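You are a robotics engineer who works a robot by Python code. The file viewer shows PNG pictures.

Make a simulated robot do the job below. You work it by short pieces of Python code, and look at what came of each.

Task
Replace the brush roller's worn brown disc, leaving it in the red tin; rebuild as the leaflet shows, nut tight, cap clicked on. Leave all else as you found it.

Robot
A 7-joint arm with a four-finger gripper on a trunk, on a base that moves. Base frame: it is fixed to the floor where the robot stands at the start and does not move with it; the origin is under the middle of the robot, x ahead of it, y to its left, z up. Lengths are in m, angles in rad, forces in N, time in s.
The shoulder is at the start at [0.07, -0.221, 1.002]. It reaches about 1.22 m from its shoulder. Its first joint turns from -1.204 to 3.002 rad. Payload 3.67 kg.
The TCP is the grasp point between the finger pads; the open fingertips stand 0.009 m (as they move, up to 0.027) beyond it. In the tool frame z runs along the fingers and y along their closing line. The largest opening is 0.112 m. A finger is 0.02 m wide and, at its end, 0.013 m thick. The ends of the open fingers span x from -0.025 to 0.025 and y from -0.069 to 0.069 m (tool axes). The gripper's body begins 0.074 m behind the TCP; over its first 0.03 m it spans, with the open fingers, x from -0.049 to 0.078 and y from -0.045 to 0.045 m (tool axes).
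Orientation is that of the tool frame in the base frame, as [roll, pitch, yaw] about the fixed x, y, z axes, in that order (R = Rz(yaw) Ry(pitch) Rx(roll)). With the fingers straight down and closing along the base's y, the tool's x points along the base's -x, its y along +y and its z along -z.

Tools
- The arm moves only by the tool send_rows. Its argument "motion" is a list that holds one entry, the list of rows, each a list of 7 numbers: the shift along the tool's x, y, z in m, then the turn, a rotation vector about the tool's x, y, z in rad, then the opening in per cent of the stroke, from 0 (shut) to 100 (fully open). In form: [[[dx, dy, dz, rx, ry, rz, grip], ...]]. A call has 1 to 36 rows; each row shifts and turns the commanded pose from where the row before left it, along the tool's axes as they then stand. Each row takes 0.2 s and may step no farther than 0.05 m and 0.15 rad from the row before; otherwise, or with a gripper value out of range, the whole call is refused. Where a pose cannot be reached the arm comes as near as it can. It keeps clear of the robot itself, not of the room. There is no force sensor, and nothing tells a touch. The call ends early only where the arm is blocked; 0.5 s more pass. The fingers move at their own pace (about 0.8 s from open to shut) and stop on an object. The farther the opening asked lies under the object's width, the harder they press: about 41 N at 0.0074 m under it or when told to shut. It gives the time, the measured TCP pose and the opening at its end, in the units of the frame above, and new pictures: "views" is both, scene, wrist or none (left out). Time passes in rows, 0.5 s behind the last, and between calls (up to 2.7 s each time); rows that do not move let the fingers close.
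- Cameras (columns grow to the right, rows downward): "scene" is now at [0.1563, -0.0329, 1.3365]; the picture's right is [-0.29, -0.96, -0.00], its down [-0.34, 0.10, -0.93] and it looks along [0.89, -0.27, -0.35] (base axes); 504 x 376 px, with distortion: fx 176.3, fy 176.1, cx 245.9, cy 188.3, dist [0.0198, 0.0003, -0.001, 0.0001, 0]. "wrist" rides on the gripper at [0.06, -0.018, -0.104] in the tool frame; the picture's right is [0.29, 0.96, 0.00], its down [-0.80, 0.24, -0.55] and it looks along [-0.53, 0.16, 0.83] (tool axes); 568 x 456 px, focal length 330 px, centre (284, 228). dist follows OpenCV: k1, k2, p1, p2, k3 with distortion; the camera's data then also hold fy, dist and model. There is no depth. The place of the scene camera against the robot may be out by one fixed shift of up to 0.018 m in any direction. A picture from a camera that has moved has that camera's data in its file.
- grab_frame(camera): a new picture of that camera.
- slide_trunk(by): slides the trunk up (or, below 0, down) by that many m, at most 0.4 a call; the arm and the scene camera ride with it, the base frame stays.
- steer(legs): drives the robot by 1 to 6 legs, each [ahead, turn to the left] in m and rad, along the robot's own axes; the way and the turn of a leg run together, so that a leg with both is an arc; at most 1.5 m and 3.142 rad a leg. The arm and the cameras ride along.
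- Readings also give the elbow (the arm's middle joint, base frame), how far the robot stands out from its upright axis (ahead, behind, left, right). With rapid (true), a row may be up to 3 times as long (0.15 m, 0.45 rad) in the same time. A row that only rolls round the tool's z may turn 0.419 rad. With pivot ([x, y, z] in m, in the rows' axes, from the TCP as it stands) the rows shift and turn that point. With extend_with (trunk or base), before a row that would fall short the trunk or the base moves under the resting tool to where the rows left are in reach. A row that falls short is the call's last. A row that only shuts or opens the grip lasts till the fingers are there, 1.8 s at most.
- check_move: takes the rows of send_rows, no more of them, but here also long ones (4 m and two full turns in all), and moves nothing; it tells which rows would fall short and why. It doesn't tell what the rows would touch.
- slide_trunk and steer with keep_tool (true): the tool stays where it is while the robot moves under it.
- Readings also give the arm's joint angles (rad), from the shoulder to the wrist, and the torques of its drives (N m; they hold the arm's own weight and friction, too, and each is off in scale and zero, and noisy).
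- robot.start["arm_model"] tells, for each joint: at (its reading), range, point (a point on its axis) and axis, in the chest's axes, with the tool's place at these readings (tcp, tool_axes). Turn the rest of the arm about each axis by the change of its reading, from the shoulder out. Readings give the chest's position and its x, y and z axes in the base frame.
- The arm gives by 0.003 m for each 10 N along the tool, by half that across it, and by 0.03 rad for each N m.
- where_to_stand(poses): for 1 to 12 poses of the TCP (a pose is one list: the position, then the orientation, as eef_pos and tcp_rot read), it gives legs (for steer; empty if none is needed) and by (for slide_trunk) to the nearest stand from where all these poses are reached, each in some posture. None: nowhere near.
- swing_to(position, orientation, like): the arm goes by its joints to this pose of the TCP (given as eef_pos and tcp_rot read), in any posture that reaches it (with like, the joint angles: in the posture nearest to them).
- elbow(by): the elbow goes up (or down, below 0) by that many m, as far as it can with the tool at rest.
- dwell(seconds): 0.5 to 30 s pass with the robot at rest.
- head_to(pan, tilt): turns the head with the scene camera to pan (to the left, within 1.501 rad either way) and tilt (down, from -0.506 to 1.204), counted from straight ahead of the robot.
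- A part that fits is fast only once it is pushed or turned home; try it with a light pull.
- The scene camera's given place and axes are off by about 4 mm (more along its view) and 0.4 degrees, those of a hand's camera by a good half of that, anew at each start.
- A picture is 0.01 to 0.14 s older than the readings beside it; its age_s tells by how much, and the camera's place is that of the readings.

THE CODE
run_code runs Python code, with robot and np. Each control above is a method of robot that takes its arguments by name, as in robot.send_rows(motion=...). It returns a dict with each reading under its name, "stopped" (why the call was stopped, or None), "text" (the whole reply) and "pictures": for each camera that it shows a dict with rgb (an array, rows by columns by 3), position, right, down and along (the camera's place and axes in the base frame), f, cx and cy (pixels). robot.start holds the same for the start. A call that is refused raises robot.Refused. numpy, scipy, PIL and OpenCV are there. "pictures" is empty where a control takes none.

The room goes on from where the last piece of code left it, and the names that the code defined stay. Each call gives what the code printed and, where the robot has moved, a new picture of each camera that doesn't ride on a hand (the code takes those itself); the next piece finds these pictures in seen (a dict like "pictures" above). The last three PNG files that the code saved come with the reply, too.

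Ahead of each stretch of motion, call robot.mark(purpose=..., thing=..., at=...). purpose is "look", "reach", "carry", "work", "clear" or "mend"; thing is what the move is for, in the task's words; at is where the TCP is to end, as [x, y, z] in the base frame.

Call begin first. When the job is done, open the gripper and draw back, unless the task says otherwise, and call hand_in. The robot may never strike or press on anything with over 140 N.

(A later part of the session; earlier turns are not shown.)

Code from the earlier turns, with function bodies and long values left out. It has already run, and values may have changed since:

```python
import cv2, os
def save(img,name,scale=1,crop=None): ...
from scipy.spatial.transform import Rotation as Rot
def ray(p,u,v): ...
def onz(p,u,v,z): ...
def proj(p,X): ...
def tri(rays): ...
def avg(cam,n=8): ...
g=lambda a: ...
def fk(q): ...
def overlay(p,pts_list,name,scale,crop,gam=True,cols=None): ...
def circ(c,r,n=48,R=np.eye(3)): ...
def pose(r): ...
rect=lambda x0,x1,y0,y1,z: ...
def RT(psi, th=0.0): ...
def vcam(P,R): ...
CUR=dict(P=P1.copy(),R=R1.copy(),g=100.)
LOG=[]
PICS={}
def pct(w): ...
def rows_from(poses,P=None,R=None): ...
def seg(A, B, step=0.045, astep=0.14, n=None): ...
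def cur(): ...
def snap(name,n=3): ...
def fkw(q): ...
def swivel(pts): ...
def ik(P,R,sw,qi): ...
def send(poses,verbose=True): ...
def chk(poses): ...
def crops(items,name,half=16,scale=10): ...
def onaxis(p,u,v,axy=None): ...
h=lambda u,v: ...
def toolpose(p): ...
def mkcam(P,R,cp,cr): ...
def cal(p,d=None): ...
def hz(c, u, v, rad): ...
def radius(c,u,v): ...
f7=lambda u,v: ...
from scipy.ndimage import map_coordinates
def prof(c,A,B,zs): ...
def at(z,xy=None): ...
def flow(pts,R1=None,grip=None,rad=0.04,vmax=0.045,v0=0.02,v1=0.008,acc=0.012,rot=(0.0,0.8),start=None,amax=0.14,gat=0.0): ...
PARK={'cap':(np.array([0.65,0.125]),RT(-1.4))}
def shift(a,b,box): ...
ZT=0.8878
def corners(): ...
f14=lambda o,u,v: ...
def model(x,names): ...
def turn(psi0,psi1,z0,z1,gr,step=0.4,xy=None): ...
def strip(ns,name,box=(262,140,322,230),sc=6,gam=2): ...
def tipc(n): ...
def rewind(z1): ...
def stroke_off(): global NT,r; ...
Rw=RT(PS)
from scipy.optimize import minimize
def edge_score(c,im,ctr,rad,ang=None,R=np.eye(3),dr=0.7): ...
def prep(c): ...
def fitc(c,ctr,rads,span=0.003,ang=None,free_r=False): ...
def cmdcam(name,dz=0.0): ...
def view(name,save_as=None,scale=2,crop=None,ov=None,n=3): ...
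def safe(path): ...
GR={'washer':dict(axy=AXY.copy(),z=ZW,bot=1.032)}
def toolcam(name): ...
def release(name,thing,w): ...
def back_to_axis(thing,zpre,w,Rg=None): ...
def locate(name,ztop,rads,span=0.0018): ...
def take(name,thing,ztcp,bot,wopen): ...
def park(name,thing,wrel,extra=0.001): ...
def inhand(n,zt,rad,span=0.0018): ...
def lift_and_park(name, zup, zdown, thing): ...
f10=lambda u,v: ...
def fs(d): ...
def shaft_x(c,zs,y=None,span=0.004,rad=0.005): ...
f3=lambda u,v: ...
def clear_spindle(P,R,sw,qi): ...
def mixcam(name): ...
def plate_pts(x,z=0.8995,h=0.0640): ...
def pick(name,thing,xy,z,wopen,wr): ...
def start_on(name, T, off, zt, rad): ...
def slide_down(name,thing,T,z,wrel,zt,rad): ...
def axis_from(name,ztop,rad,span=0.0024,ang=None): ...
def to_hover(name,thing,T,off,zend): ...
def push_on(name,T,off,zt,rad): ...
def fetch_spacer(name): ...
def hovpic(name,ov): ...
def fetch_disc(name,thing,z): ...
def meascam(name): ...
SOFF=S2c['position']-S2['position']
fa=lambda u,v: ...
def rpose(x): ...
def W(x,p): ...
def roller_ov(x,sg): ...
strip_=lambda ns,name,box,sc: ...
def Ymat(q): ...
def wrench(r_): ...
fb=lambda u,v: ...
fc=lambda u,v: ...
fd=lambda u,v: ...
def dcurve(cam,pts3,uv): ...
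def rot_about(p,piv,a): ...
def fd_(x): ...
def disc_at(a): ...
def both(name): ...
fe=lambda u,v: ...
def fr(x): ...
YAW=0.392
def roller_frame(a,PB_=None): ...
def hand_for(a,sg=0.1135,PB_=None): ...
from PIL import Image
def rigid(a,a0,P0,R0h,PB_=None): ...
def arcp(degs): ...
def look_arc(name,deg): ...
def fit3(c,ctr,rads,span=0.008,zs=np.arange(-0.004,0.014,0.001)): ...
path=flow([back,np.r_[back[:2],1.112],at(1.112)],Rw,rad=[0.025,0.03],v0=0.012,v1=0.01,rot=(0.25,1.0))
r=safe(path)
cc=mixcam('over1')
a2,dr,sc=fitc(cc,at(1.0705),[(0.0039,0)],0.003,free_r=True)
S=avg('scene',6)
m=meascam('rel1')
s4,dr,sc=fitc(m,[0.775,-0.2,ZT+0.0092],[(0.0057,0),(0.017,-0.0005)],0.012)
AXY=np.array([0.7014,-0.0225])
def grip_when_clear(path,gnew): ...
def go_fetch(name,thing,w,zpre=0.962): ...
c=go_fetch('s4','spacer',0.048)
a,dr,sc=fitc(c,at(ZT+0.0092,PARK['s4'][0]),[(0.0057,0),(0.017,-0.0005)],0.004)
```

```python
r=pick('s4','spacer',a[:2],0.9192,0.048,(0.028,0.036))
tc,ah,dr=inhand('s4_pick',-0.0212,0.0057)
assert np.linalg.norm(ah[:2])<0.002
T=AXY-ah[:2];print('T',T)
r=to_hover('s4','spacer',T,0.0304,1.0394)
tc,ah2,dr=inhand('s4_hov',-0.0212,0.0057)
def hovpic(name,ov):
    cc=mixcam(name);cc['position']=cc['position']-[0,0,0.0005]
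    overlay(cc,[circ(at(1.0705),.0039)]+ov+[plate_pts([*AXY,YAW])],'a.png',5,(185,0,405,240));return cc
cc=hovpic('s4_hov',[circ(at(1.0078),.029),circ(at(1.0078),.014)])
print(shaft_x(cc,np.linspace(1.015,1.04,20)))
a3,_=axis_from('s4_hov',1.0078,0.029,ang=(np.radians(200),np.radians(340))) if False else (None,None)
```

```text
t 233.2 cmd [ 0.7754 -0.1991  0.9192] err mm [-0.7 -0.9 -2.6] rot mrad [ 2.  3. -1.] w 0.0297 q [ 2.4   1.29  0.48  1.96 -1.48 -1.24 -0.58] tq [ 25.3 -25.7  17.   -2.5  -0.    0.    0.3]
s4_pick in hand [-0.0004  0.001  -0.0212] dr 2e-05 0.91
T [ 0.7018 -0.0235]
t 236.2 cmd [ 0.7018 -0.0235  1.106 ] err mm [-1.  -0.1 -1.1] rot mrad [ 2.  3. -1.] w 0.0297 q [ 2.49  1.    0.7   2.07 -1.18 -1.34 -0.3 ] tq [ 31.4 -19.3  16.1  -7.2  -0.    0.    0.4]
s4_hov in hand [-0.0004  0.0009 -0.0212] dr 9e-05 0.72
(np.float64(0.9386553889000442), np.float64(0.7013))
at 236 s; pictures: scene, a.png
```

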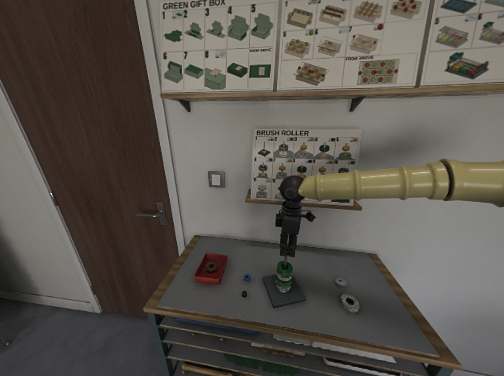

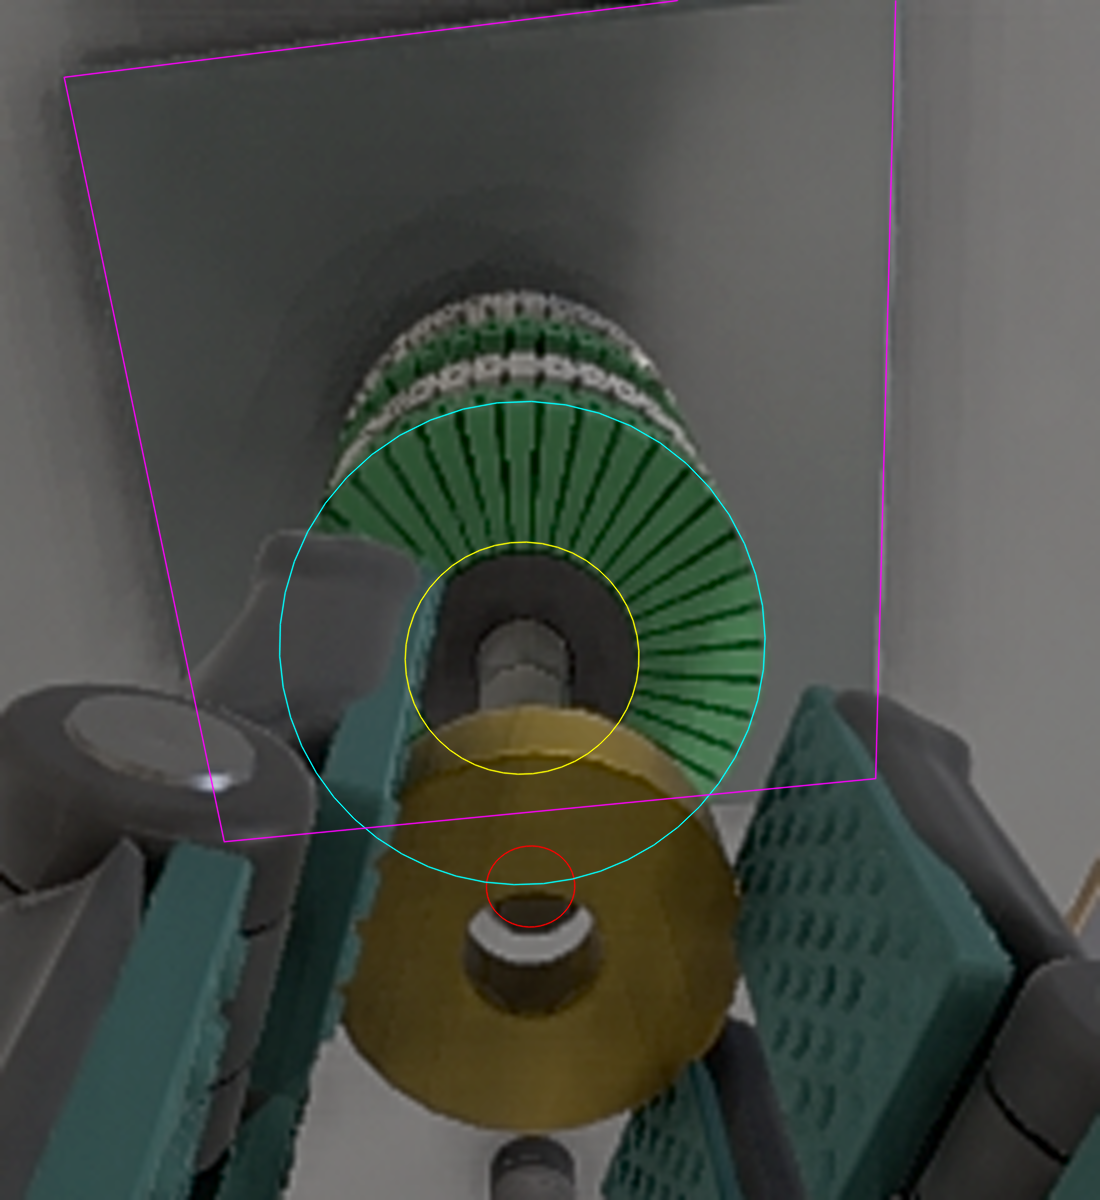

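```python
ok=push_on('s4',T,0.0304,-0.0212,0.0057);print(ok,wrench(LOG[-1][1]))
assert ok
c=slide_down('s4','spacer',T,1.0396,0.048,-0.0212,0.0057)
a,cc=axis_from('s4_set',1.017,0.0175)
overlay(cc,[circ(a,.0175),circ(a,.0057),circ(at(1.0705),.0039)],'a.png',3,(150,20,430,330))
print(shaft_x(cc,np.linspace(1.02,1.04,20)))
```

```text
t 237.4 cmd [ 0.7018 -0.0235  1.095 ] err mm [-1.7 -0.  -1.5] rot mrad [ 2.  5. -1.] w 0.0297 q [ 2.47  1.    0.7   2.07 -1.2  -1.32 -0.3 ] tq [ 30.7 -19.3  14.9  -7.4  -0.3  -0.3   0.4]
s4_in in hand [-0.0004  0.0009 -0.0212] dr 2e-05 0.96
z error -1.5
True (array([-0.1,  0.4, -0.8, -0.5, -0.3, -0.4,  0.1]), array([-0.6,  1.7,  0.4,  0.1,  0.1,  0.1]))
t 239.2 cmd [ 0.7018 -0.0235  1.0396] err mm [-1.4 -0.2 -3.2] rot mrad [ 2.  3. -1.] w 0.0297 q [ 2.4   1.    0.67  2.09 -1.27 -1.24 -0.27] tq [ 31.  -18.8  15.   -6.8  -0.3  -0.2   0.3]
s4_low in hand [-0.0003  0.0007 -0.0212] dr -2e-05 0.59
t 239.7 cmd [ 0.7018 -0.0235  1.0396] err mm [ 0.1 -0.5 -1.2] rot mrad [ 4.  5. -1.] w 0.0476 q [ 2.4   1.    0.67  2.09 -1.27 -1.24 -0.27] tq [ 32.3 -18.6  16.   -4.9   0.    0.1   0.3]
s4_set part centre (cmd frame) [ 0.7009 -0.0217] score 0.6 reading err [ 0.1 -0.5 -1.2]
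(np.float64(1.7095439700398822), np.float64(0.7008))
at 240 s; pictures: scene, a.png
```

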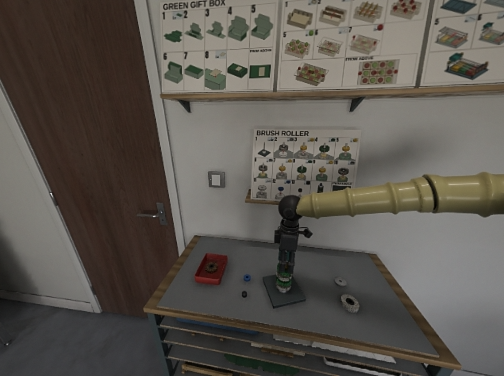

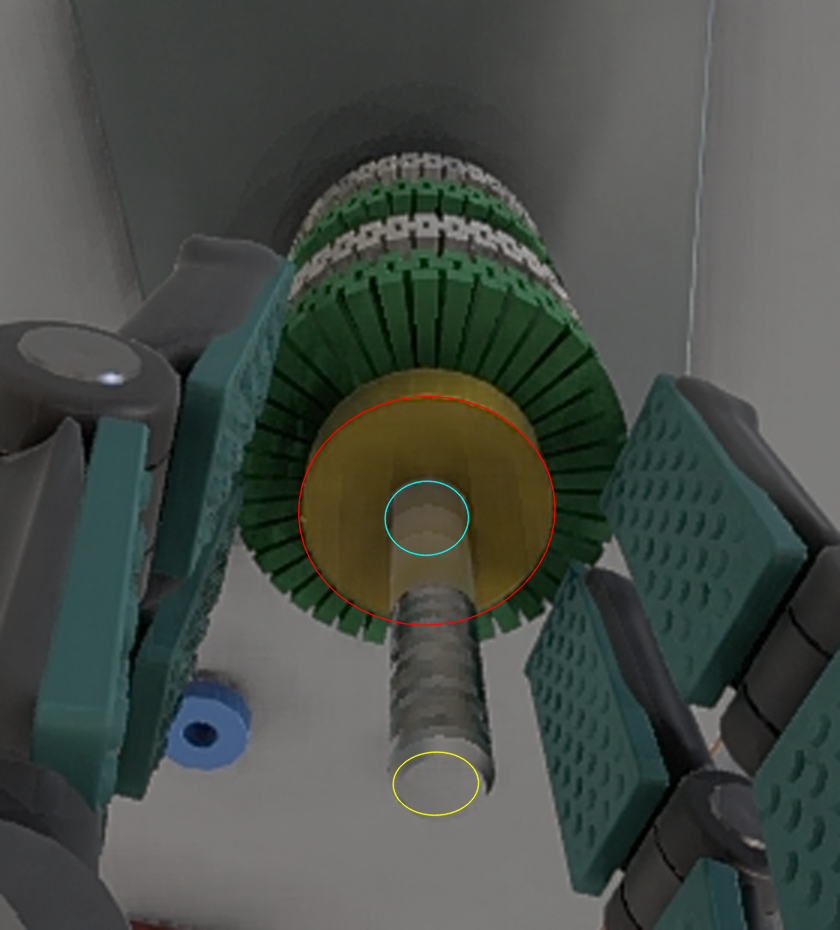

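```python
AXY=np.array([0.7011,-0.0222])
tc,ah,dr=fetch_disc('g3','grey disc',0.9178)
assert np.linalg.norm(ah[:2])<0.002
T=AXY-ah[:2];print('T',T)
r=to_hover('g3','grey disc',T,0.029,1.047)
tc,ah2,dr=inhand('g3_hov',-0.0128,0.014)
cc=hovpic('g3_hov',[circ(at(1.0078),.029),circ(at(1.017),.0175)])
```

```text
t 242.5 cmd [ 0.68  -0.265  0.962] err mm [-0.1 -1.1 -0.4] rot mrad [ 0.  2. -1.] w 0.0696 q [ 2.51  1.71  0.66  2.18 -1.65 -1.66 -0.6 ] tq [ 14.8 -29.5  16.5   1.4  -0.    0.    0.4]
[ 0.6792 -0.2639  0.904 ] -9.615231574332866e-05 1.2881767866458746
t 245.1 cmd [ 0.6792 -0.2639  0.9178] err mm [ 0.3 -0.8 -0.9] rot mrad [ 2.  2. -1.] w 0.0554 q [ 2.47  1.7   0.6   2.17 -1.7  -1.57 -0.6 ] tq [ 14.7 -28.1  16.1   1.9   0.1   0.4   0.2]
g3_pick in hand [ 0.      0.0002 -0.0128] dr -7e-05 1.36
T [ 0.7011 -0.0224]
t 248.5 cmd [ 0.7011 -0.0224  1.1046] err mm [-1.9  0.1 -2.4] rot mrad [ 2.  3. -1.] w 0.0554 q [ 2.39  1.05  0.84  2.07 -1.23 -1.4  -0.27] tq [ 31.6 -18.5  16.6  -6.4   0.    0.2   0.4]
g3_hov in hand [ 0.      0.0002 -0.0128] dr -6e-05 1.35
at 249 s; pictures: scene, b.png, a.png
```

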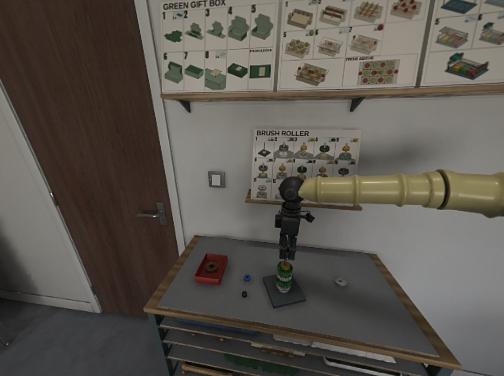

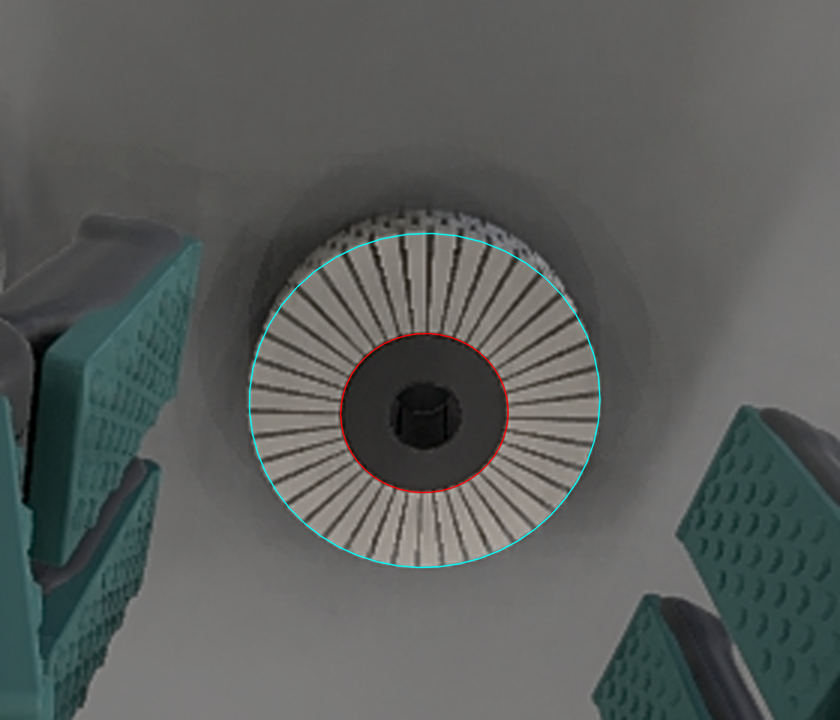

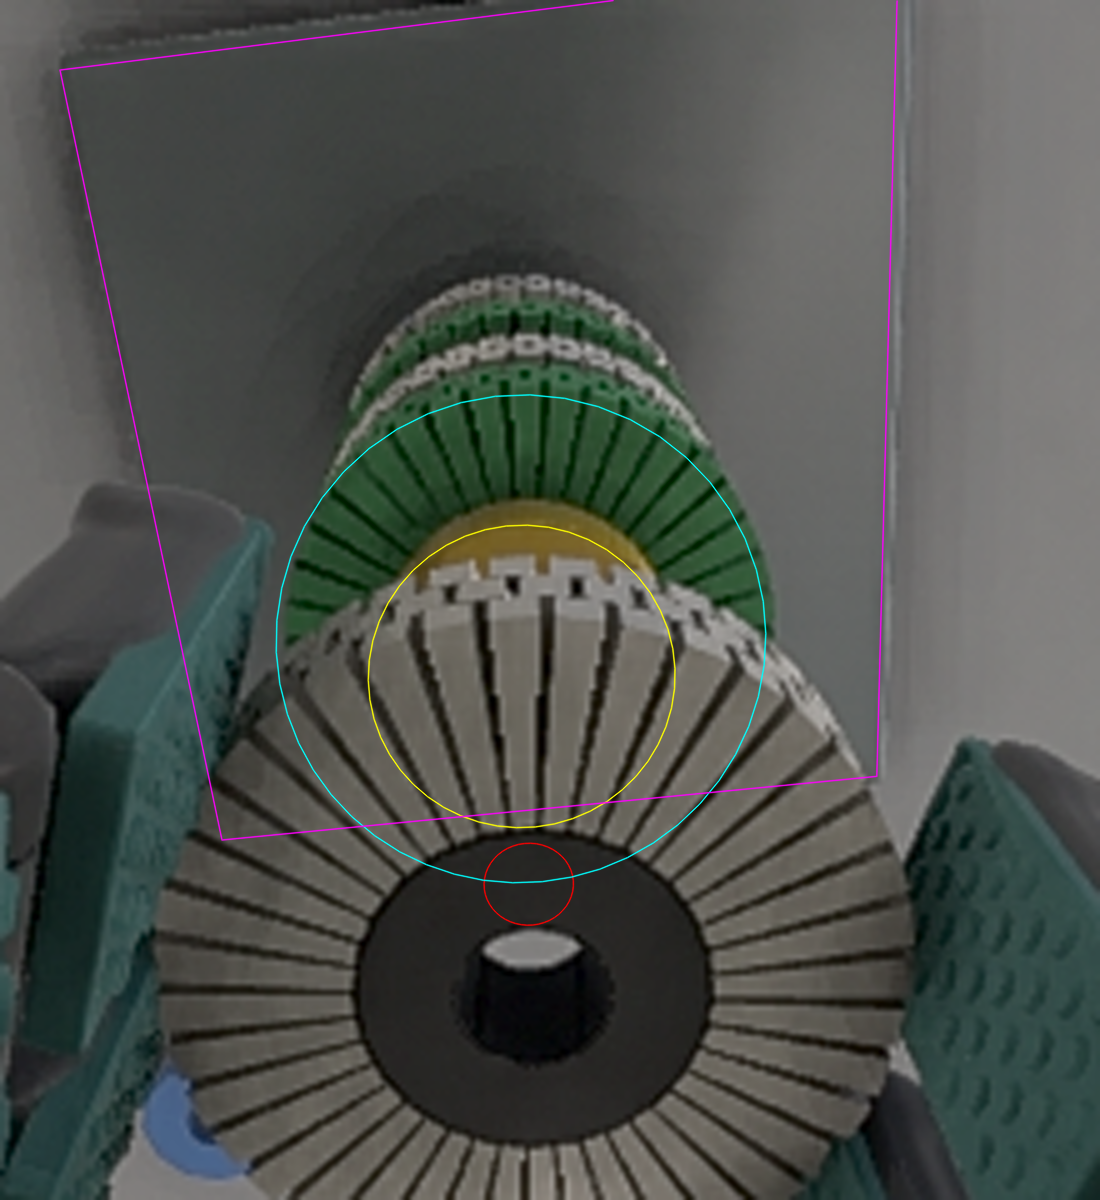

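```python
def reg(nA,nB,pts,span=0.003):
    """shift d (x,y) such that world points pts in picture A match pts+d in picture B (cmd cameras)"""
    cA=mixcam(nA);cB=mixcam(nB)
    gA=cv2.GaussianBlur(g(cA['rgb']).astype(float),(0,0),0.7);gB=cv2.GaussianBlur(g(cB['rgb']).astype(float),(0,0),0.7)
    s_=lambda im,q:np.stack([map_coordinates(im[...,k],[q[:,1],q[:,0]],order=1,mode='nearest') for k in range(3)],1)
    A=s_(gA,proj(cA,pts));A=A-A.mean(0)
    def f(d):
        B=s_(gB,proj(cB,pts+[d[0],d[1],0]));B=B-B.mean(0);return -(A*B).sum()/np.sqrt((A*A).sum()*(B*B).sum())
    gs=np.arange(-span,span+1e-9,0.0003);b=min((f((x,y)),x,y) for x in gs for y in gs)
    s=minimize(f,b[1:],method='Nelder-Mead',options=dict(initial_simplex=np.vstack([b[1:],b[1:]+np.eye(2)*2e-4]),xatol=1e-5,fatol=1e-7))
    return (s.x*1e3).round(2),round(-s.fun,3)
ring=np.array([[AXY[0]+r_*np.cos(t),AXY[1]+r_*np.sin(t),1.0078] for r_ in np.arange(0.022,0.033,0.0005) for t in np.radians(np.arange(215,310,1.0))])
low=np.array([[AXY[0]+0.029*np.cos(t),AXY[1]+0.029*np.sin(t),z] for z in np.arange(0.92,0.99,0.001) for t in np.radians(np.arange(220,320,1.5))])
for nA in ('over1','s4_hov'):
    print(nA,'green top',reg(nA,'g3_hov',ring),'lower stack',reg(nA,'g3_hov',low))
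print('over1->s4_hov',reg('over1','s4_hov',ring),reg('over1','s4_hov',low))
print('over1->s4_in',reg('over1','s4_in',ring),reg('over1','s4_in',low))
print('over1->s4_set',reg('over1','s4_set',ring),reg('over1','s4_set',low))
for n in ('over1','s4_hov','s4_in','g3_hov'):
    print(n,((PICS[n]['meas'][0]-PICS[n]['cmd'][0])*1e3).round(1),(Rot.from_matrix(mixcam(n)['R'] if 'R' in mixcam(n) else PICS[n]['meas'][1]@PICS[n]['cmd'][1].T).as_rotvec()*1e3).round(1))
```

```text
over1 green top (array([-1.13, -0.49]), np.float64(0.956)) lower stack (array([-1.3 , -0.42]), np.float64(0.928))
s4_hov green top (array([-0.69, -1.15]), np.float64(0.966)) lower stack (array([-0.78, -1.37]), np.float64(0.905))
over1->s4_hov (array([-0.42,  0.68]), np.float64(0.967)) (array([-0.51,  1.04]), np.float64(0.93))
over1->s4_in (array([-0.44, -0.5 ]), np.float64(0.957)) (array([-0.61, -0.24]), np.float64(0.933))
over1->s4_set (array([-0.77,  0.02]), np.float64(0.763)) (array([-0.94,  0.69]), np.float64(0.872))
over1 [-1.7 -1.  -2.6] [ 0.  -0.6  1.8]
s4_hov [-1.  -0.1 -1.1] [ 2.   2.6 -1.2]
s4_in [-1.7 -0.  -1.5] [ 2.   4.6 -1.2]
g3_hov [-1.9  0.1 -2.4] [ 2.   2.6 -1.2]
at 249 s; pictures: none, as the robot has not moved
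```

```python
AXY=np.array([0.7006,-0.0226]);T=AXY-ah2[:2]
ok=push_on('g3',T,0.029,-0.0128,0.014);print(ok,wrench(LOG[-1][1]))
assert ok
c=slide_down('g3','grey disc',T,1.0472,0.072,-0.0128,0.014)
a,cc=axis_from('g3_set',1.0327,0.014)
print(fitc(cc,a,[(0.014,0)],0.001,free_r=True))
overlay(cc,[circ(a,.014),circ(a,.029),circ(at(1.0705),.0039)],'a.png',3,(150,20,430,330))
print(shaft_x(cc,np.linspace(1.04,1.06,20)))
```

```text
t 249.7 cmd [ 0.7006 -0.0228  1.0936] err mm [-0.4 -1.2 -2.1] rot mrad [ 2.  3. -1.] w 0.0554 q [ 2.38  1.05  0.83  2.08 -1.25 -1.39 -0.27] tq [ 31.1 -18.4  16.7  -6.4   0.    0.2   0.4]
g3_in in hand [ 0.      0.0002 -0.0128] dr -5e-05 1.35
z error -2.1
True (array([ 0.1,  0.1,  0.6, -0.2,  0. ,  0.1,  0.1]), array([-0.1, -0.2, -0.7, -0.1, -0. ,  0.1]))
t 251.2 cmd [ 0.7006 -0.0228  1.0472] err mm [-0.6 -0.4 -2.3] rot mrad [ 2.  3. -1.] w 0.0554 q [ 2.33  1.05  0.8   2.1  -1.3  -1.32 -0.25] tq [ 31.4 -18.1  16.5  -5.   -0.1   0.    0.2]
g3_low in hand [ 0.      0.0002 -0.0128] dr -4e-05 1.23
t 252.1 cmd [ 0.7006 -0.0228  1.0472] err mm [-0.1 -0.2 -1.3] rot mrad [ 2.  3. -1.] w 0.0721 q [ 2.32  1.05  0.8   2.09 -1.3  -1.32 -0.25] tq [ 31.8 -17.1  16.2  -4.7   0.    0.1   0.3]
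g3_set part centre (cmd frame) [ 0.7001 -0.0223] score 1.18 reading err [-0.1 -0.2 -1.3]
(array([ 0.7001, -0.0222,  1.0327]), np.float64(8.408339052582906e-05), np.float64(1.2055234093092755))
(np.float64(1.8896088136529436), np.float64(0.7005))
at 252 s; pictures: scene, a.png
```

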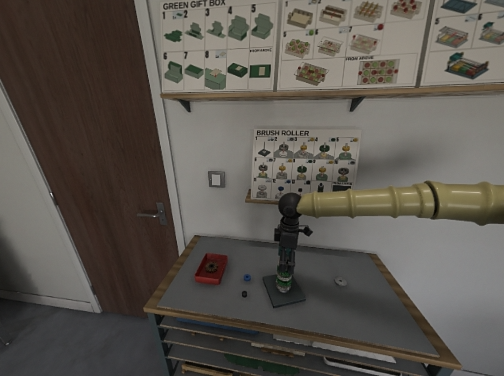

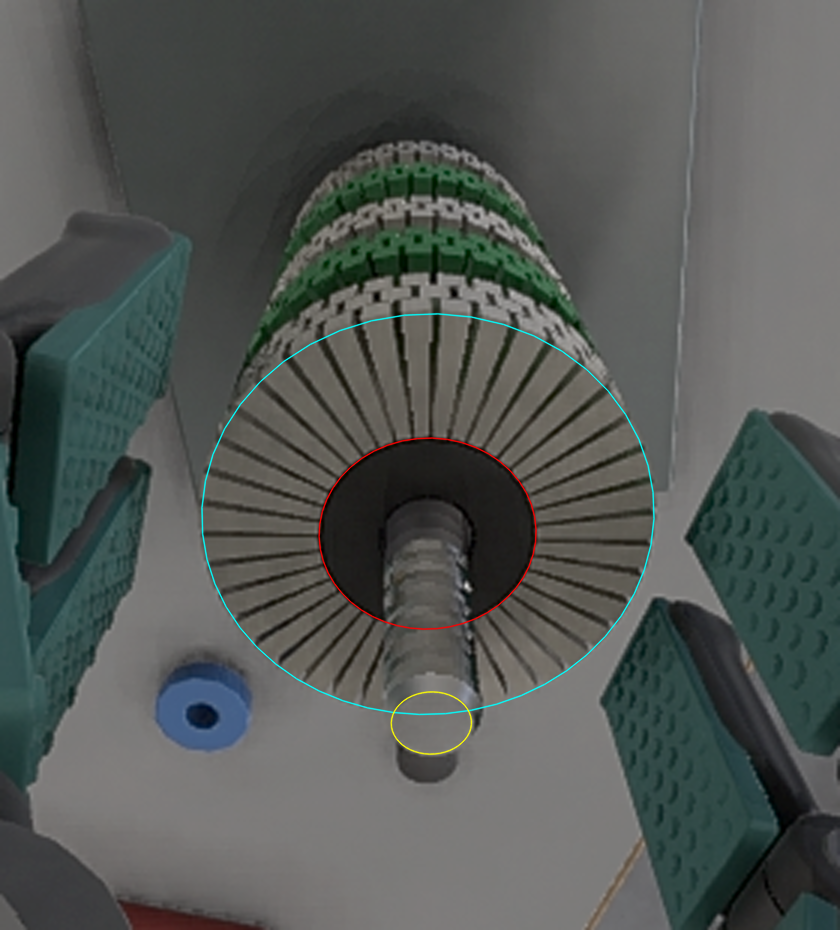

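```python
AXY=np.array([0.7005,-0.0225])
c=go_fetch('washer','washer',0.058)
a,dr,sc=fitc(c,at(ZT+0.0092,PARK['washer'][0]),[(0.0057,0),(0.0226,-0.0003)],0.004);print(a,sc)
overlay(c,[circ(a,.0057),circ(a-[0,0,.0005],.023)],'b.png',3,(150,20,430,260))
if sc>0.8:
    r=pick('washer','washer',a[:2],0.9190,0.058,(0.039,0.047))
    tc,ah,dr=inhand('washer_pick',-0.021,0.0057)
    overlay(tc,[circ(ah,.0057),circ(ah,.023)],'a.png',3,(150,60,430,300))
```

```text
t 255.5 cmd [ 0.775 -0.265  0.962] err mm [-0.7 -0.9 -1.8] rot mrad [ 0.  2. -1.] w 0.058 q [ 2.44  1.49  0.61  1.95 -1.55 -1.47 -0.69] tq [ 21.3 -29.   18.7  -0.1   0.1   0.2   0.3]
[ 0.7758 -0.2629  0.897 ] 1.9310385340788156
t 257.5 cmd [ 0.7758 -0.2629  0.919 ] err mm [-2.2 -0.2  0.4] rot mrad [ 0.  2. -1.] w 0.0419 q [ 2.39  1.47  0.57  1.94 -1.57 -1.38 -0.69] tq [ 20.3 -28.8  17.1   0.7   0.5   0.    0.2]
washer_pick in hand [ 0.0003 -0.001  -0.021 ] dr -0.00023 1.28
at 258 s; pictures: scene, b.png, a.png
```

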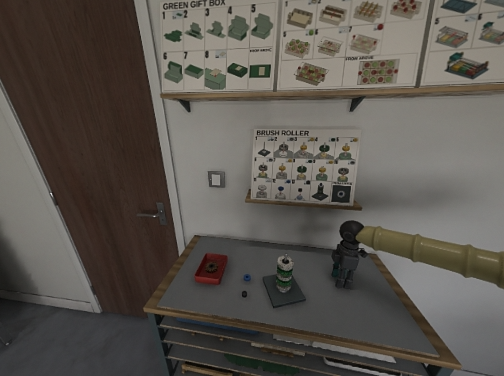

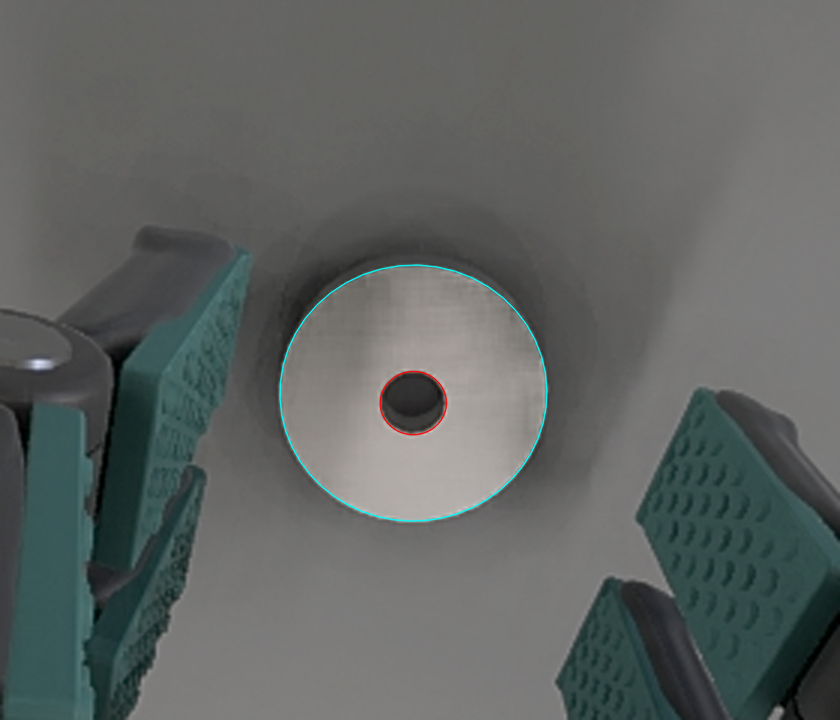

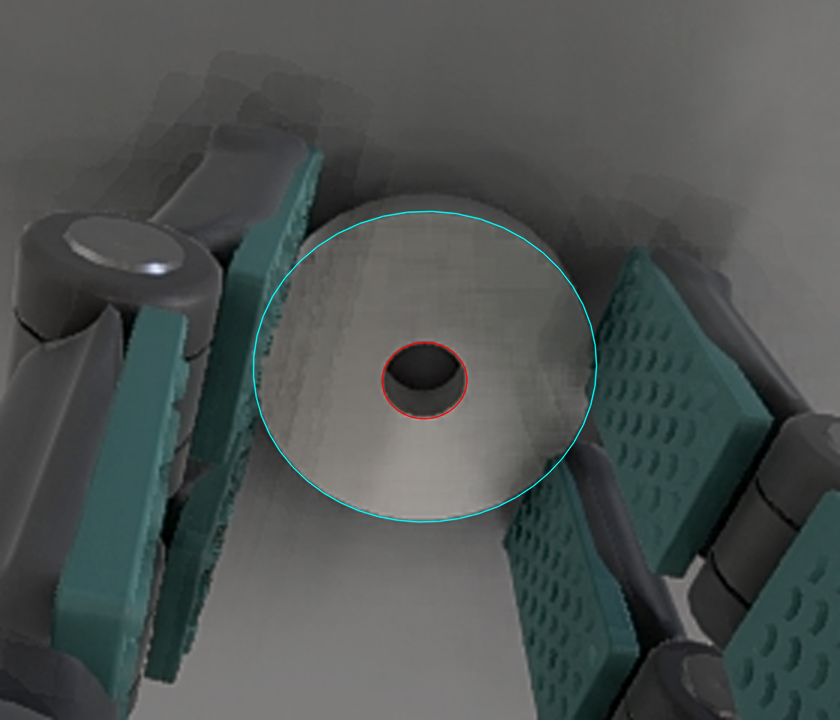

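```python
T=AXY-np.array([0.0003,-0.0007]);print(T)
r=to_hover('washer','washer',T,0.030,1.0635)
tc,ah2,dr=inhand('washer_hov',-0.021,0.0057)
cc=hovpic('washer_hov',[circ(at(1.0327),.029),circ(at(1.0327),.014)])
low=np.array([[AXY[0]+0.029*np.cos(t),AXY[1]+0.029*np.sin(t),z] for z in np.arange(0.92,1.0,0.001) for t in np.radians(np.arange(225,315,1.5))])
ring=np.array([[AXY[0]+r_*np.cos(t),AXY[1]+r_*np.sin(t),1.0327] for r_ in np.arange(0.020,0.031,0.0005) for t in np.radians(np.arange(230,310,1.0))])
print(reg('g3_in','washer_hov',low),reg('g3_set','washer_hov',ring))
```

```text
[ 0.7002 -0.0218]
t 260.6 cmd [ 0.7002 -0.0218  1.1056] err mm [ 0.   0.8 -0.6] rot mrad [ 0.  3. -1.] w 0.0 q [ 2.39  1.04  0.84  2.07 -1.23 -1.41 -0.27] tq [ 31.7 -18.7  15.8  -6.3  -0.1   0.2   0.2]
washer_hov in hand [ 0.0009  0.0023 -0.021 ] dr 0.0008 0.39
(array([-0.07, -1.68]), np.float64(0.919)) (array([ 0.65, -1.79]), np.float64(0.813))
at 261 s; pictures: scene, a.png
```

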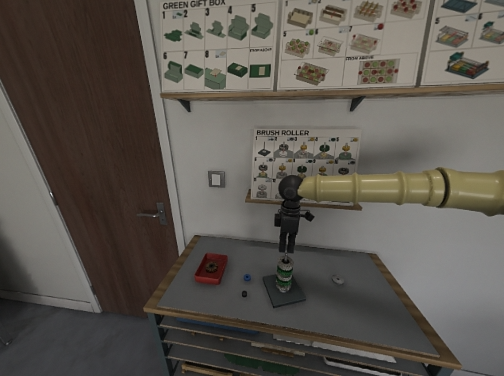

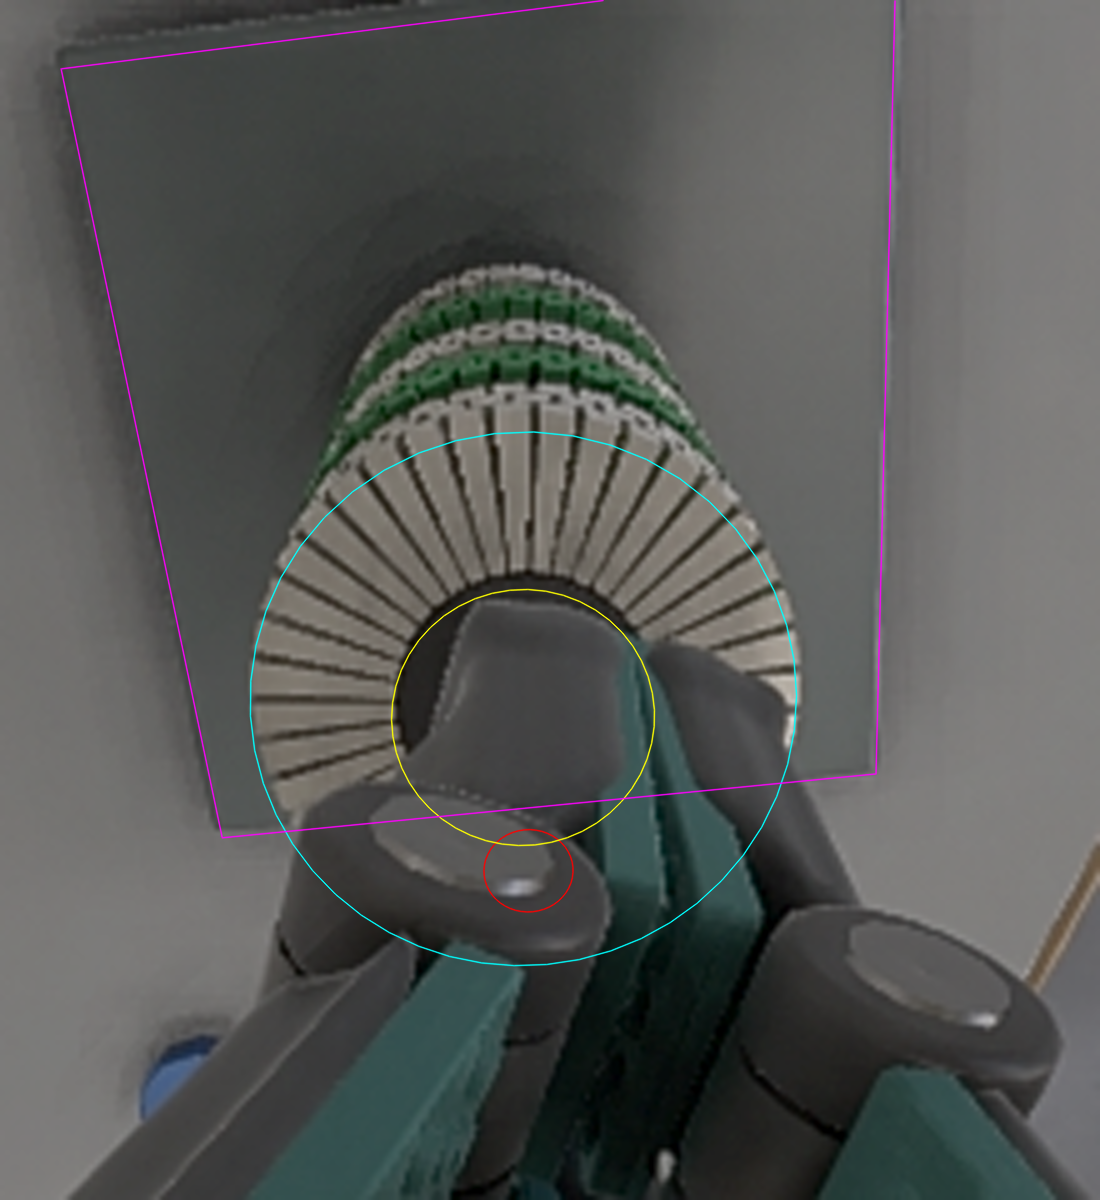

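```python
S=avg('scene',8);Image.fromarray(cv2.resize(g(S['rgb'])[245:315,290:380],None,fx=12,fy=12,interpolation=cv2.INTER_CUBIC)).save('b.png')
print([k for k in PICS if 'wash' in k or k.startswith('w')])
Sc=dict(S);Sc['position']=S['position']+SOFF
overlay(Sc,[circ([0.7758,-0.2629,0.897],.023),plate_pts([*AXY,YAW])],'c.png',10,(255,245,380,315))
```

```text
['w1', 'w2', 'w3', 'w4', 'wa_pre', 'wa_open', 'wa_grip', 'wa_down', 'washer_rel', 'washer_fetch', 'washer_pick', 'washer_hov']
at 261 s; pictures: b.png, c.png
```

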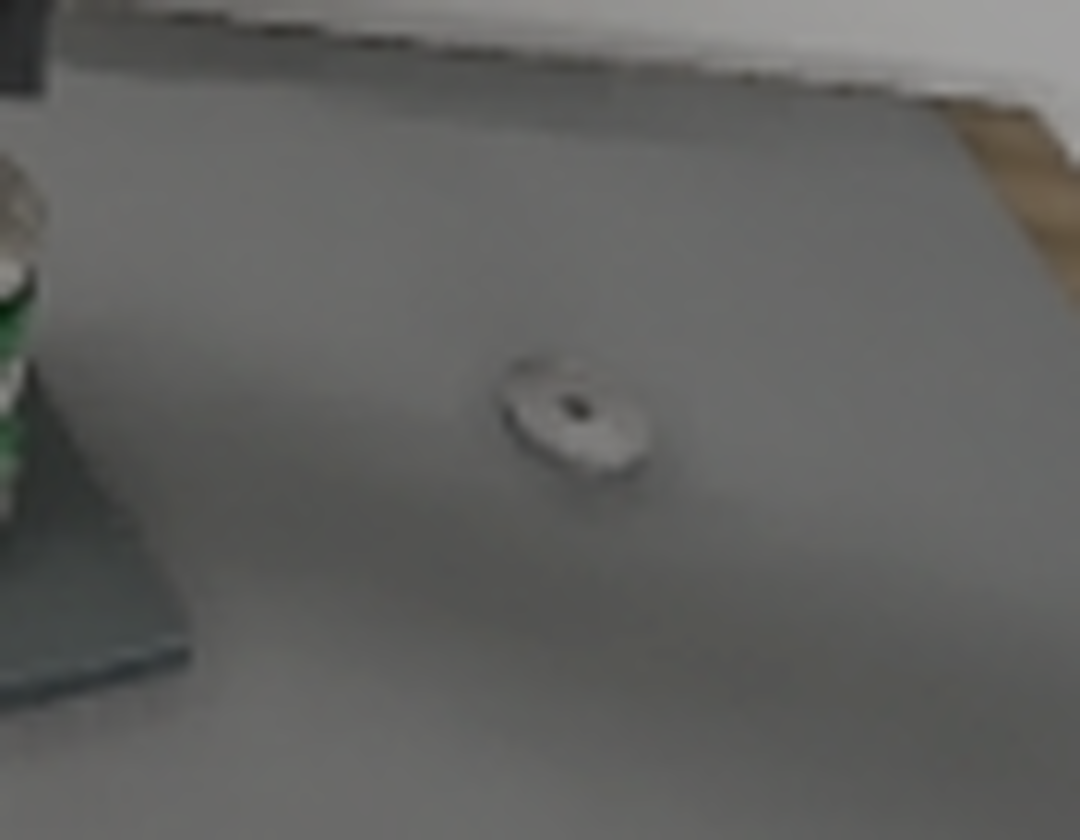

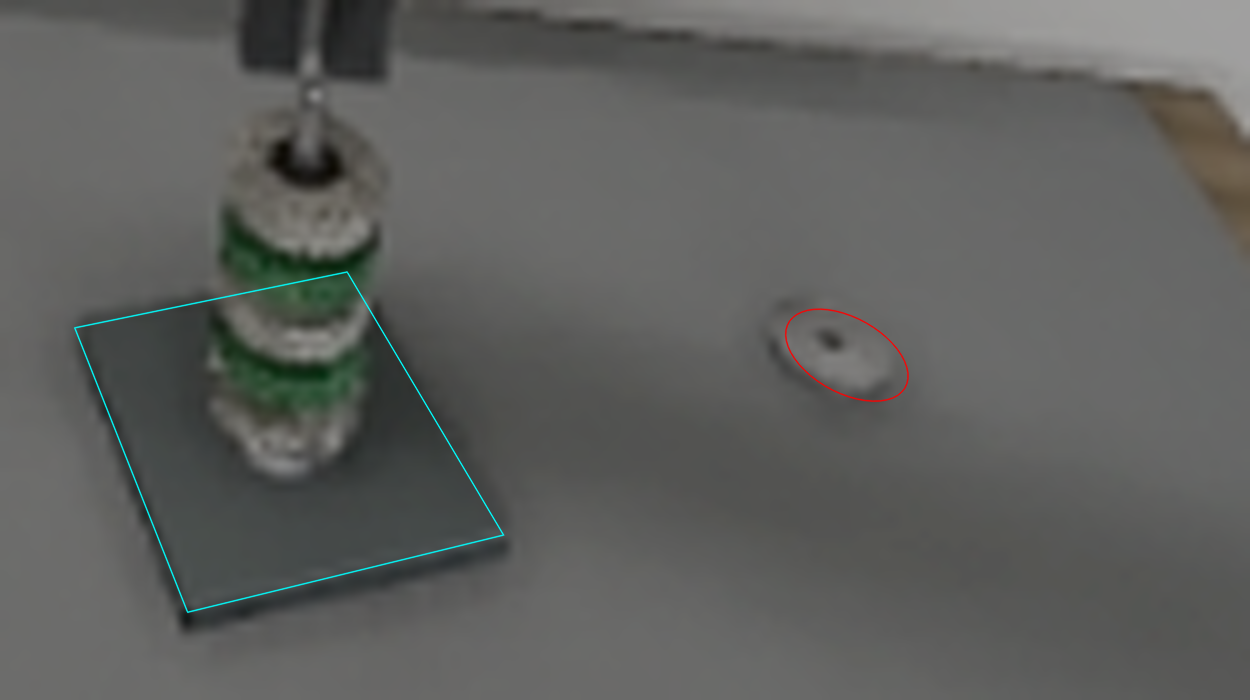

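```python
ims=[]
for n in ('wa_grip','wa_down','washer_pick','s4_pick'):
    tc=toolcam(n)
    ims.append(cv2.resize(g(tc['rgb'])[70:270,200:400],None,fx=3,fy=3,interpolation=cv2.INTER_CUBIC))
    a_,dr_,sc_=fitc(tc,[0,0,-0.021],[(0.0055,0)],0.002,free_r=True)
    print(n,'cmd z',PICS[n]['cmd'][0][2],'meas z',PICS[n]['meas'][0][2],'w',PICS[n]['w'],a_,round(dr_,5),round(sc_,2))
Image.fromarray(np.vstack([np.hstack(ims[:2]),np.hstack(ims[2:])])).save('a.png')
def ray_z(c,uv,z):
    f=lambda p:proj(c,np.array([[p[0],p[1],z]]))[0]-uv
    from scipy.optimize import least_squares
    return least_squares(f,[0.78,-0.26]).x
wxy=ray_z(Sc,np.array([255+83.0-0.5,245+34.1-0.5]),0.896);print(wxy)
```

```text
wa_grip cmd z 1.0625 meas z 1.0629 w 0.0422 [ 0.0002 -0.0005 -0.021 ] 6e-05 0.49
wa_down cmd z 0.9185 meas z 0.9182 w 0.0422 [ 0.0002 -0.0003 -0.021 ] -1e-05 1.31
washer_pick cmd z 0.919 meas z 0.9194 w 0.0419 [ 0.0003 -0.001  -0.021 ] -3e-05 1.28
s4_pick cmd z 0.9192 meas z 0.9166 w 0.0297 [-0.0004  0.0009 -0.021 ] 0.00021 0.91
[ 0.7824 -0.259 ]
at 261 s; pictures: a.png
```

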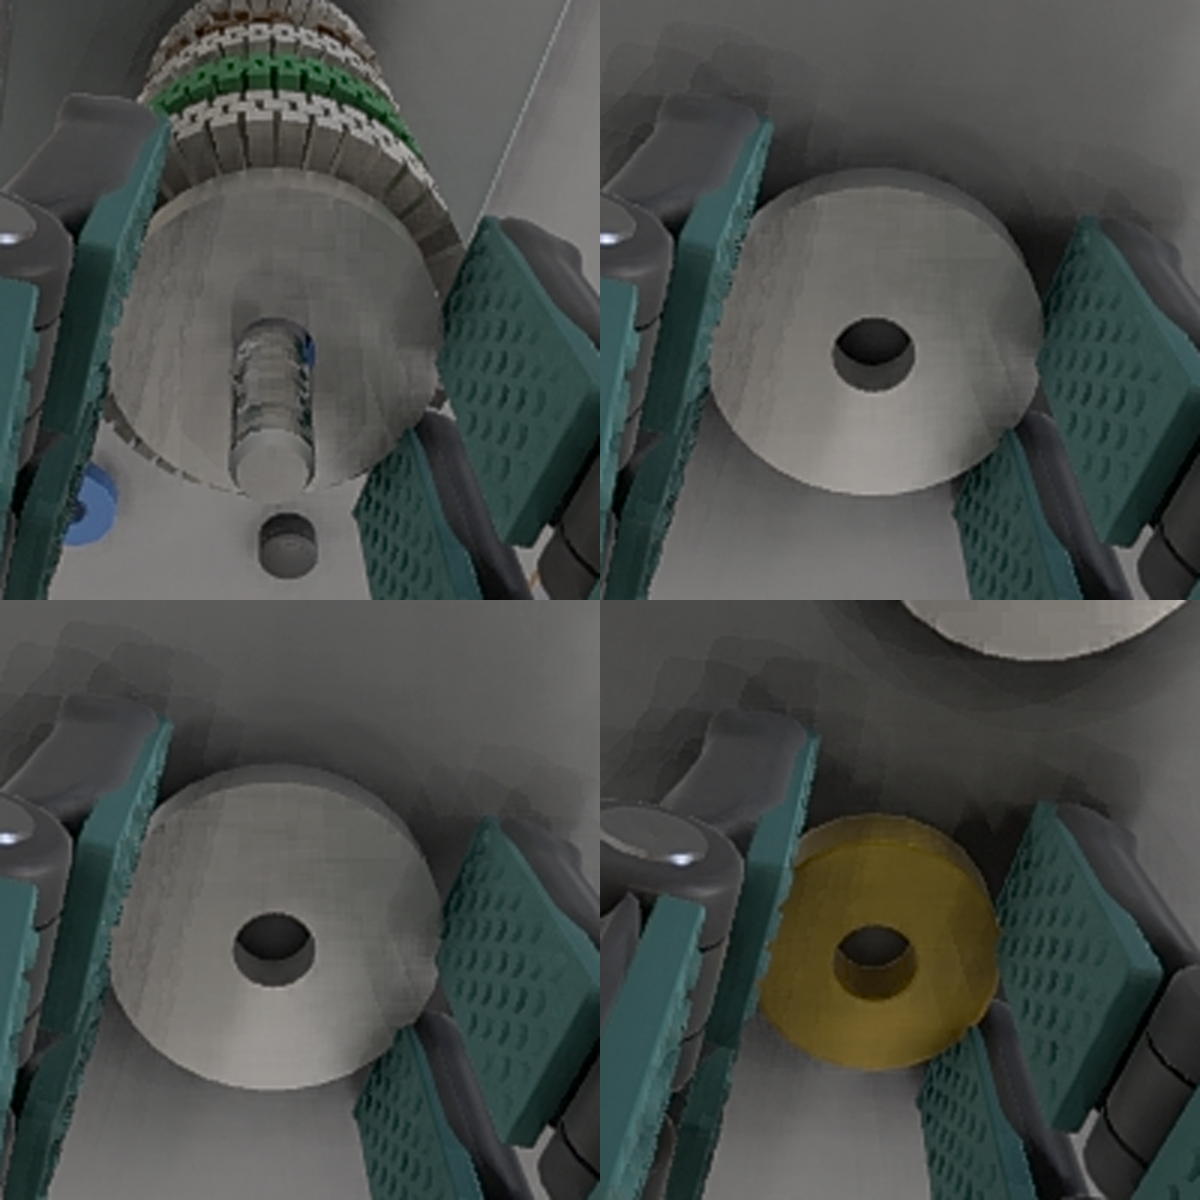

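```python
PARK['washer']=(np.array([0.783,-0.259]),PARK['washer'][1]);xy=PARK['washer'][0];P=CUR['P'].copy()
robot.mark(purpose='mend',thing='washer',at=at(0.9165,xy).tolist())
path=flow([at(P[2]+0.002,P[:2]+[0.01,-0.07]),at(1.06,xy),at(0.962,xy)],Rw,grip=pct(0.058),rad=0.04,v0=0.012)
r=safe(path);view('washer_fetch2');c=cmdcam('washer_fetch2',-0.001)
a,dr,sc=fitc(c,at(ZT+0.008,xy),[(0.0055,0),(0.0226,-0.0003)],0.007);print(a,sc)
overlay(c,[circ(a,.0055),circ(a-[0,0,.0005],.023),circ(at(ZT,a[:2]),.023),circ(at(ZT,a[:2]),.0055)],'b.png',5,(200,60,380,220))
```

```text
t 263.4 cmd [ 0.783 -0.259  0.962] err mm [-0.7 -2.4 -2.6] rot mrad [ 1.  1. -1.] w 0.0576 q [ 2.43  1.46  0.62  1.94 -1.53 -1.45 -0.69] tq [ 21.7 -29.7  18.2  -0.1   0.1   0.1   0.3]
[ 0.7823 -0.2537  0.8958] 1.7554766640883277
at 263 s; pictures: scene, b.png
```

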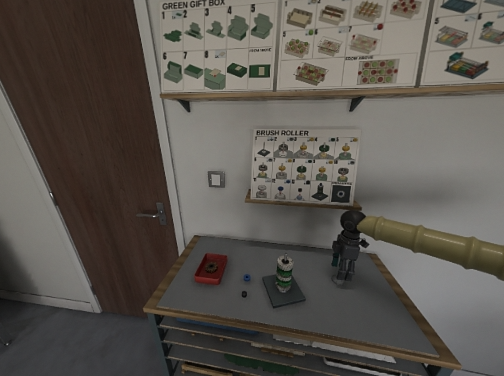

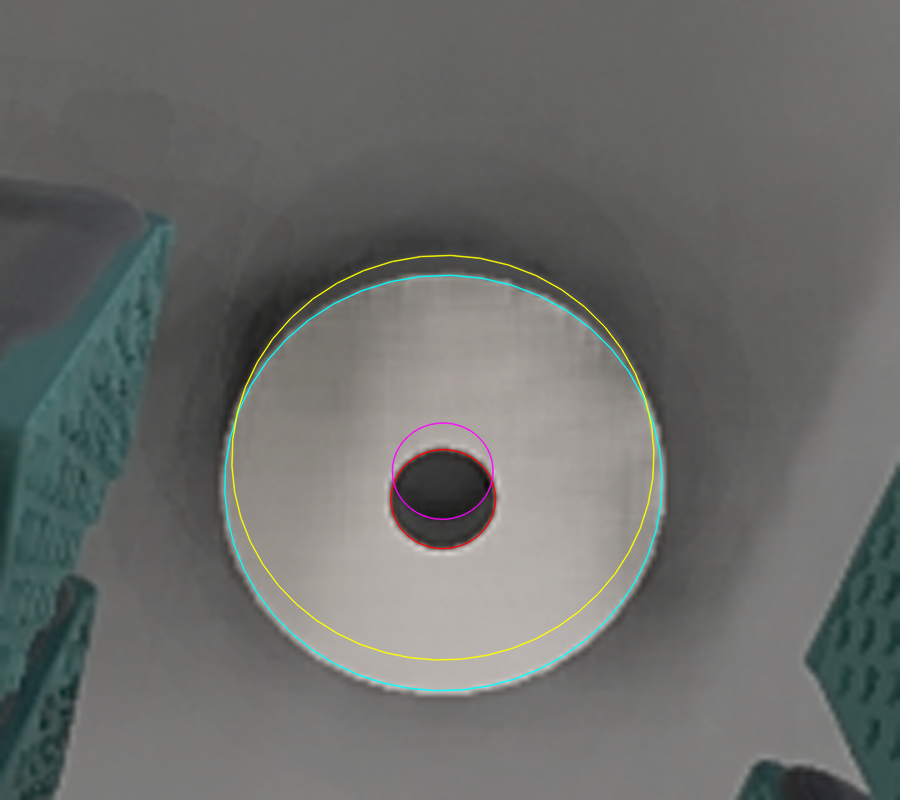

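```python
xy=np.array([0.7823,-0.2542]);z=0.9163
path=flow([at(z+0.015,xy),at(z,xy)],grip=pct(0.058),v0=0.015,v1=0.004,rad=0.008,acc=0.006)
r=safe(path+[(at(z,xy),CUR['R'],pct(0.051)),(at(z,xy),CUR['R'],0)]);print(wrench(r))
view('washer_pick2');tc,ah,dr=inhand('washer_pick2',-0.0195,0.0055)
assert 0.039<r['grip_width']<0.047
robot.mark(purpose='carry',thing='washer',at=at(1.061).tolist())
r=safe([(at(z+d,xy),CUR['R'],0) for d in (0.005,0.015)])
view('washer_up2');tc,ah,dr=inhand('washer_up2',-0.0195,0.0055)
overlay(tc,[circ(ah,.0055),circ(ah,.023)],'a.png',3,(150,60,430,300))
```

```text
t 266.1 cmd [ 0.7823 -0.2542  0.9163] err mm [-3.2 -0.5 -0.3] rot mrad [ 1.  1. -1.] w 0.0418 q [ 2.31  1.44  0.63  1.93 -1.56 -1.35 -0.68] tq [ 21.1 -24.7  17.   -0.3   0.1   0.6   0.2]
(array([-1.7,  1. , -0.9,  0.7,  0.1,  0.5, -0. ]), array([ 1.6, -0.2,  3. , -0.4,  0.6, -0. ]))
washer_pick2 in hand [ 0.0001 -0.0002 -0.0195] dr -1e-05 1.28
t 267.0 cmd [ 0.7823 -0.2542  0.9313] err mm [-1.6 -1.9 -1.5] rot mrad [ 3.  1. -1.] w 0.0418 q [ 2.34  1.45  0.64  1.93 -1.55 -1.38 -0.68] tq [ 23.6 -25.6  18.   -1.7   0.   -0.1   0.3]
washer_up2 in hand [ 0.0001 -0.0002 -0.0195] dr 3e-05 0.96
at 267 s; pictures: scene, a.png
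```

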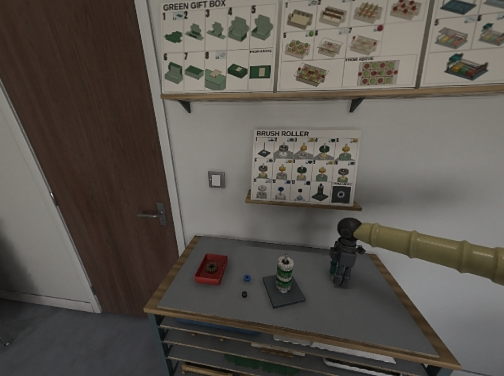

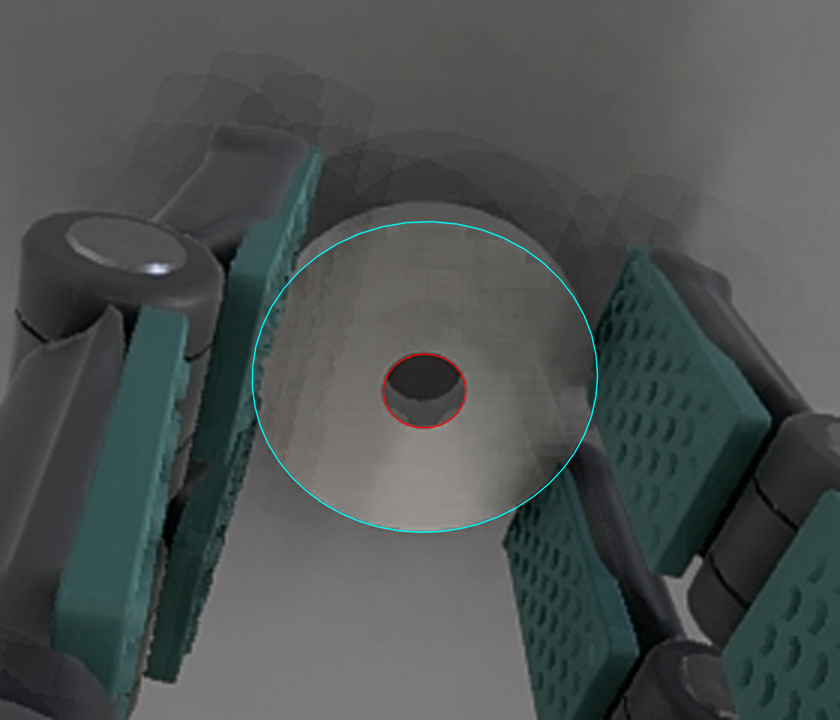

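```python
T=AXY-ah[:2]+[0.0001,-0.0003];print(T)
r=to_hover('washer','washer',T,0.0278,1.0615)
assert r['grip_width']>0.039
tc,ah2,dr=inhand('washer_hov',-0.0195,0.0055)
cc=hovpic('washer_hov',[circ(at(1.0327),.029),circ(at(1.0327),.014),circ(at(1.0694),.005)])
print(reg('g3_in','washer_hov',low),reg('g3_set','washer_hov',ring))
```

```text
[ 0.7005 -0.0226]
t 270.4 cmd [ 0.7005 -0.0226  1.1034] err mm [-2.   0.2 -0.8] rot mrad [ 3.  1. -1.] w 0.0418 q [ 2.4   1.04  0.82  2.08 -1.23 -1.4  -0.27] tq [ 31.  -19.2  15.6  -7.2  -0.1   0.1   0.3]
washer_hov in hand [ 0.0001 -0.0003 -0.0195] dr 4e-05 0.66
(array([ 0.49, -0.93]), np.float64(0.937)) (array([ 1.21, -0.87]), np.float64(0.898))
at 270 s; pictures: scene, a.png
```

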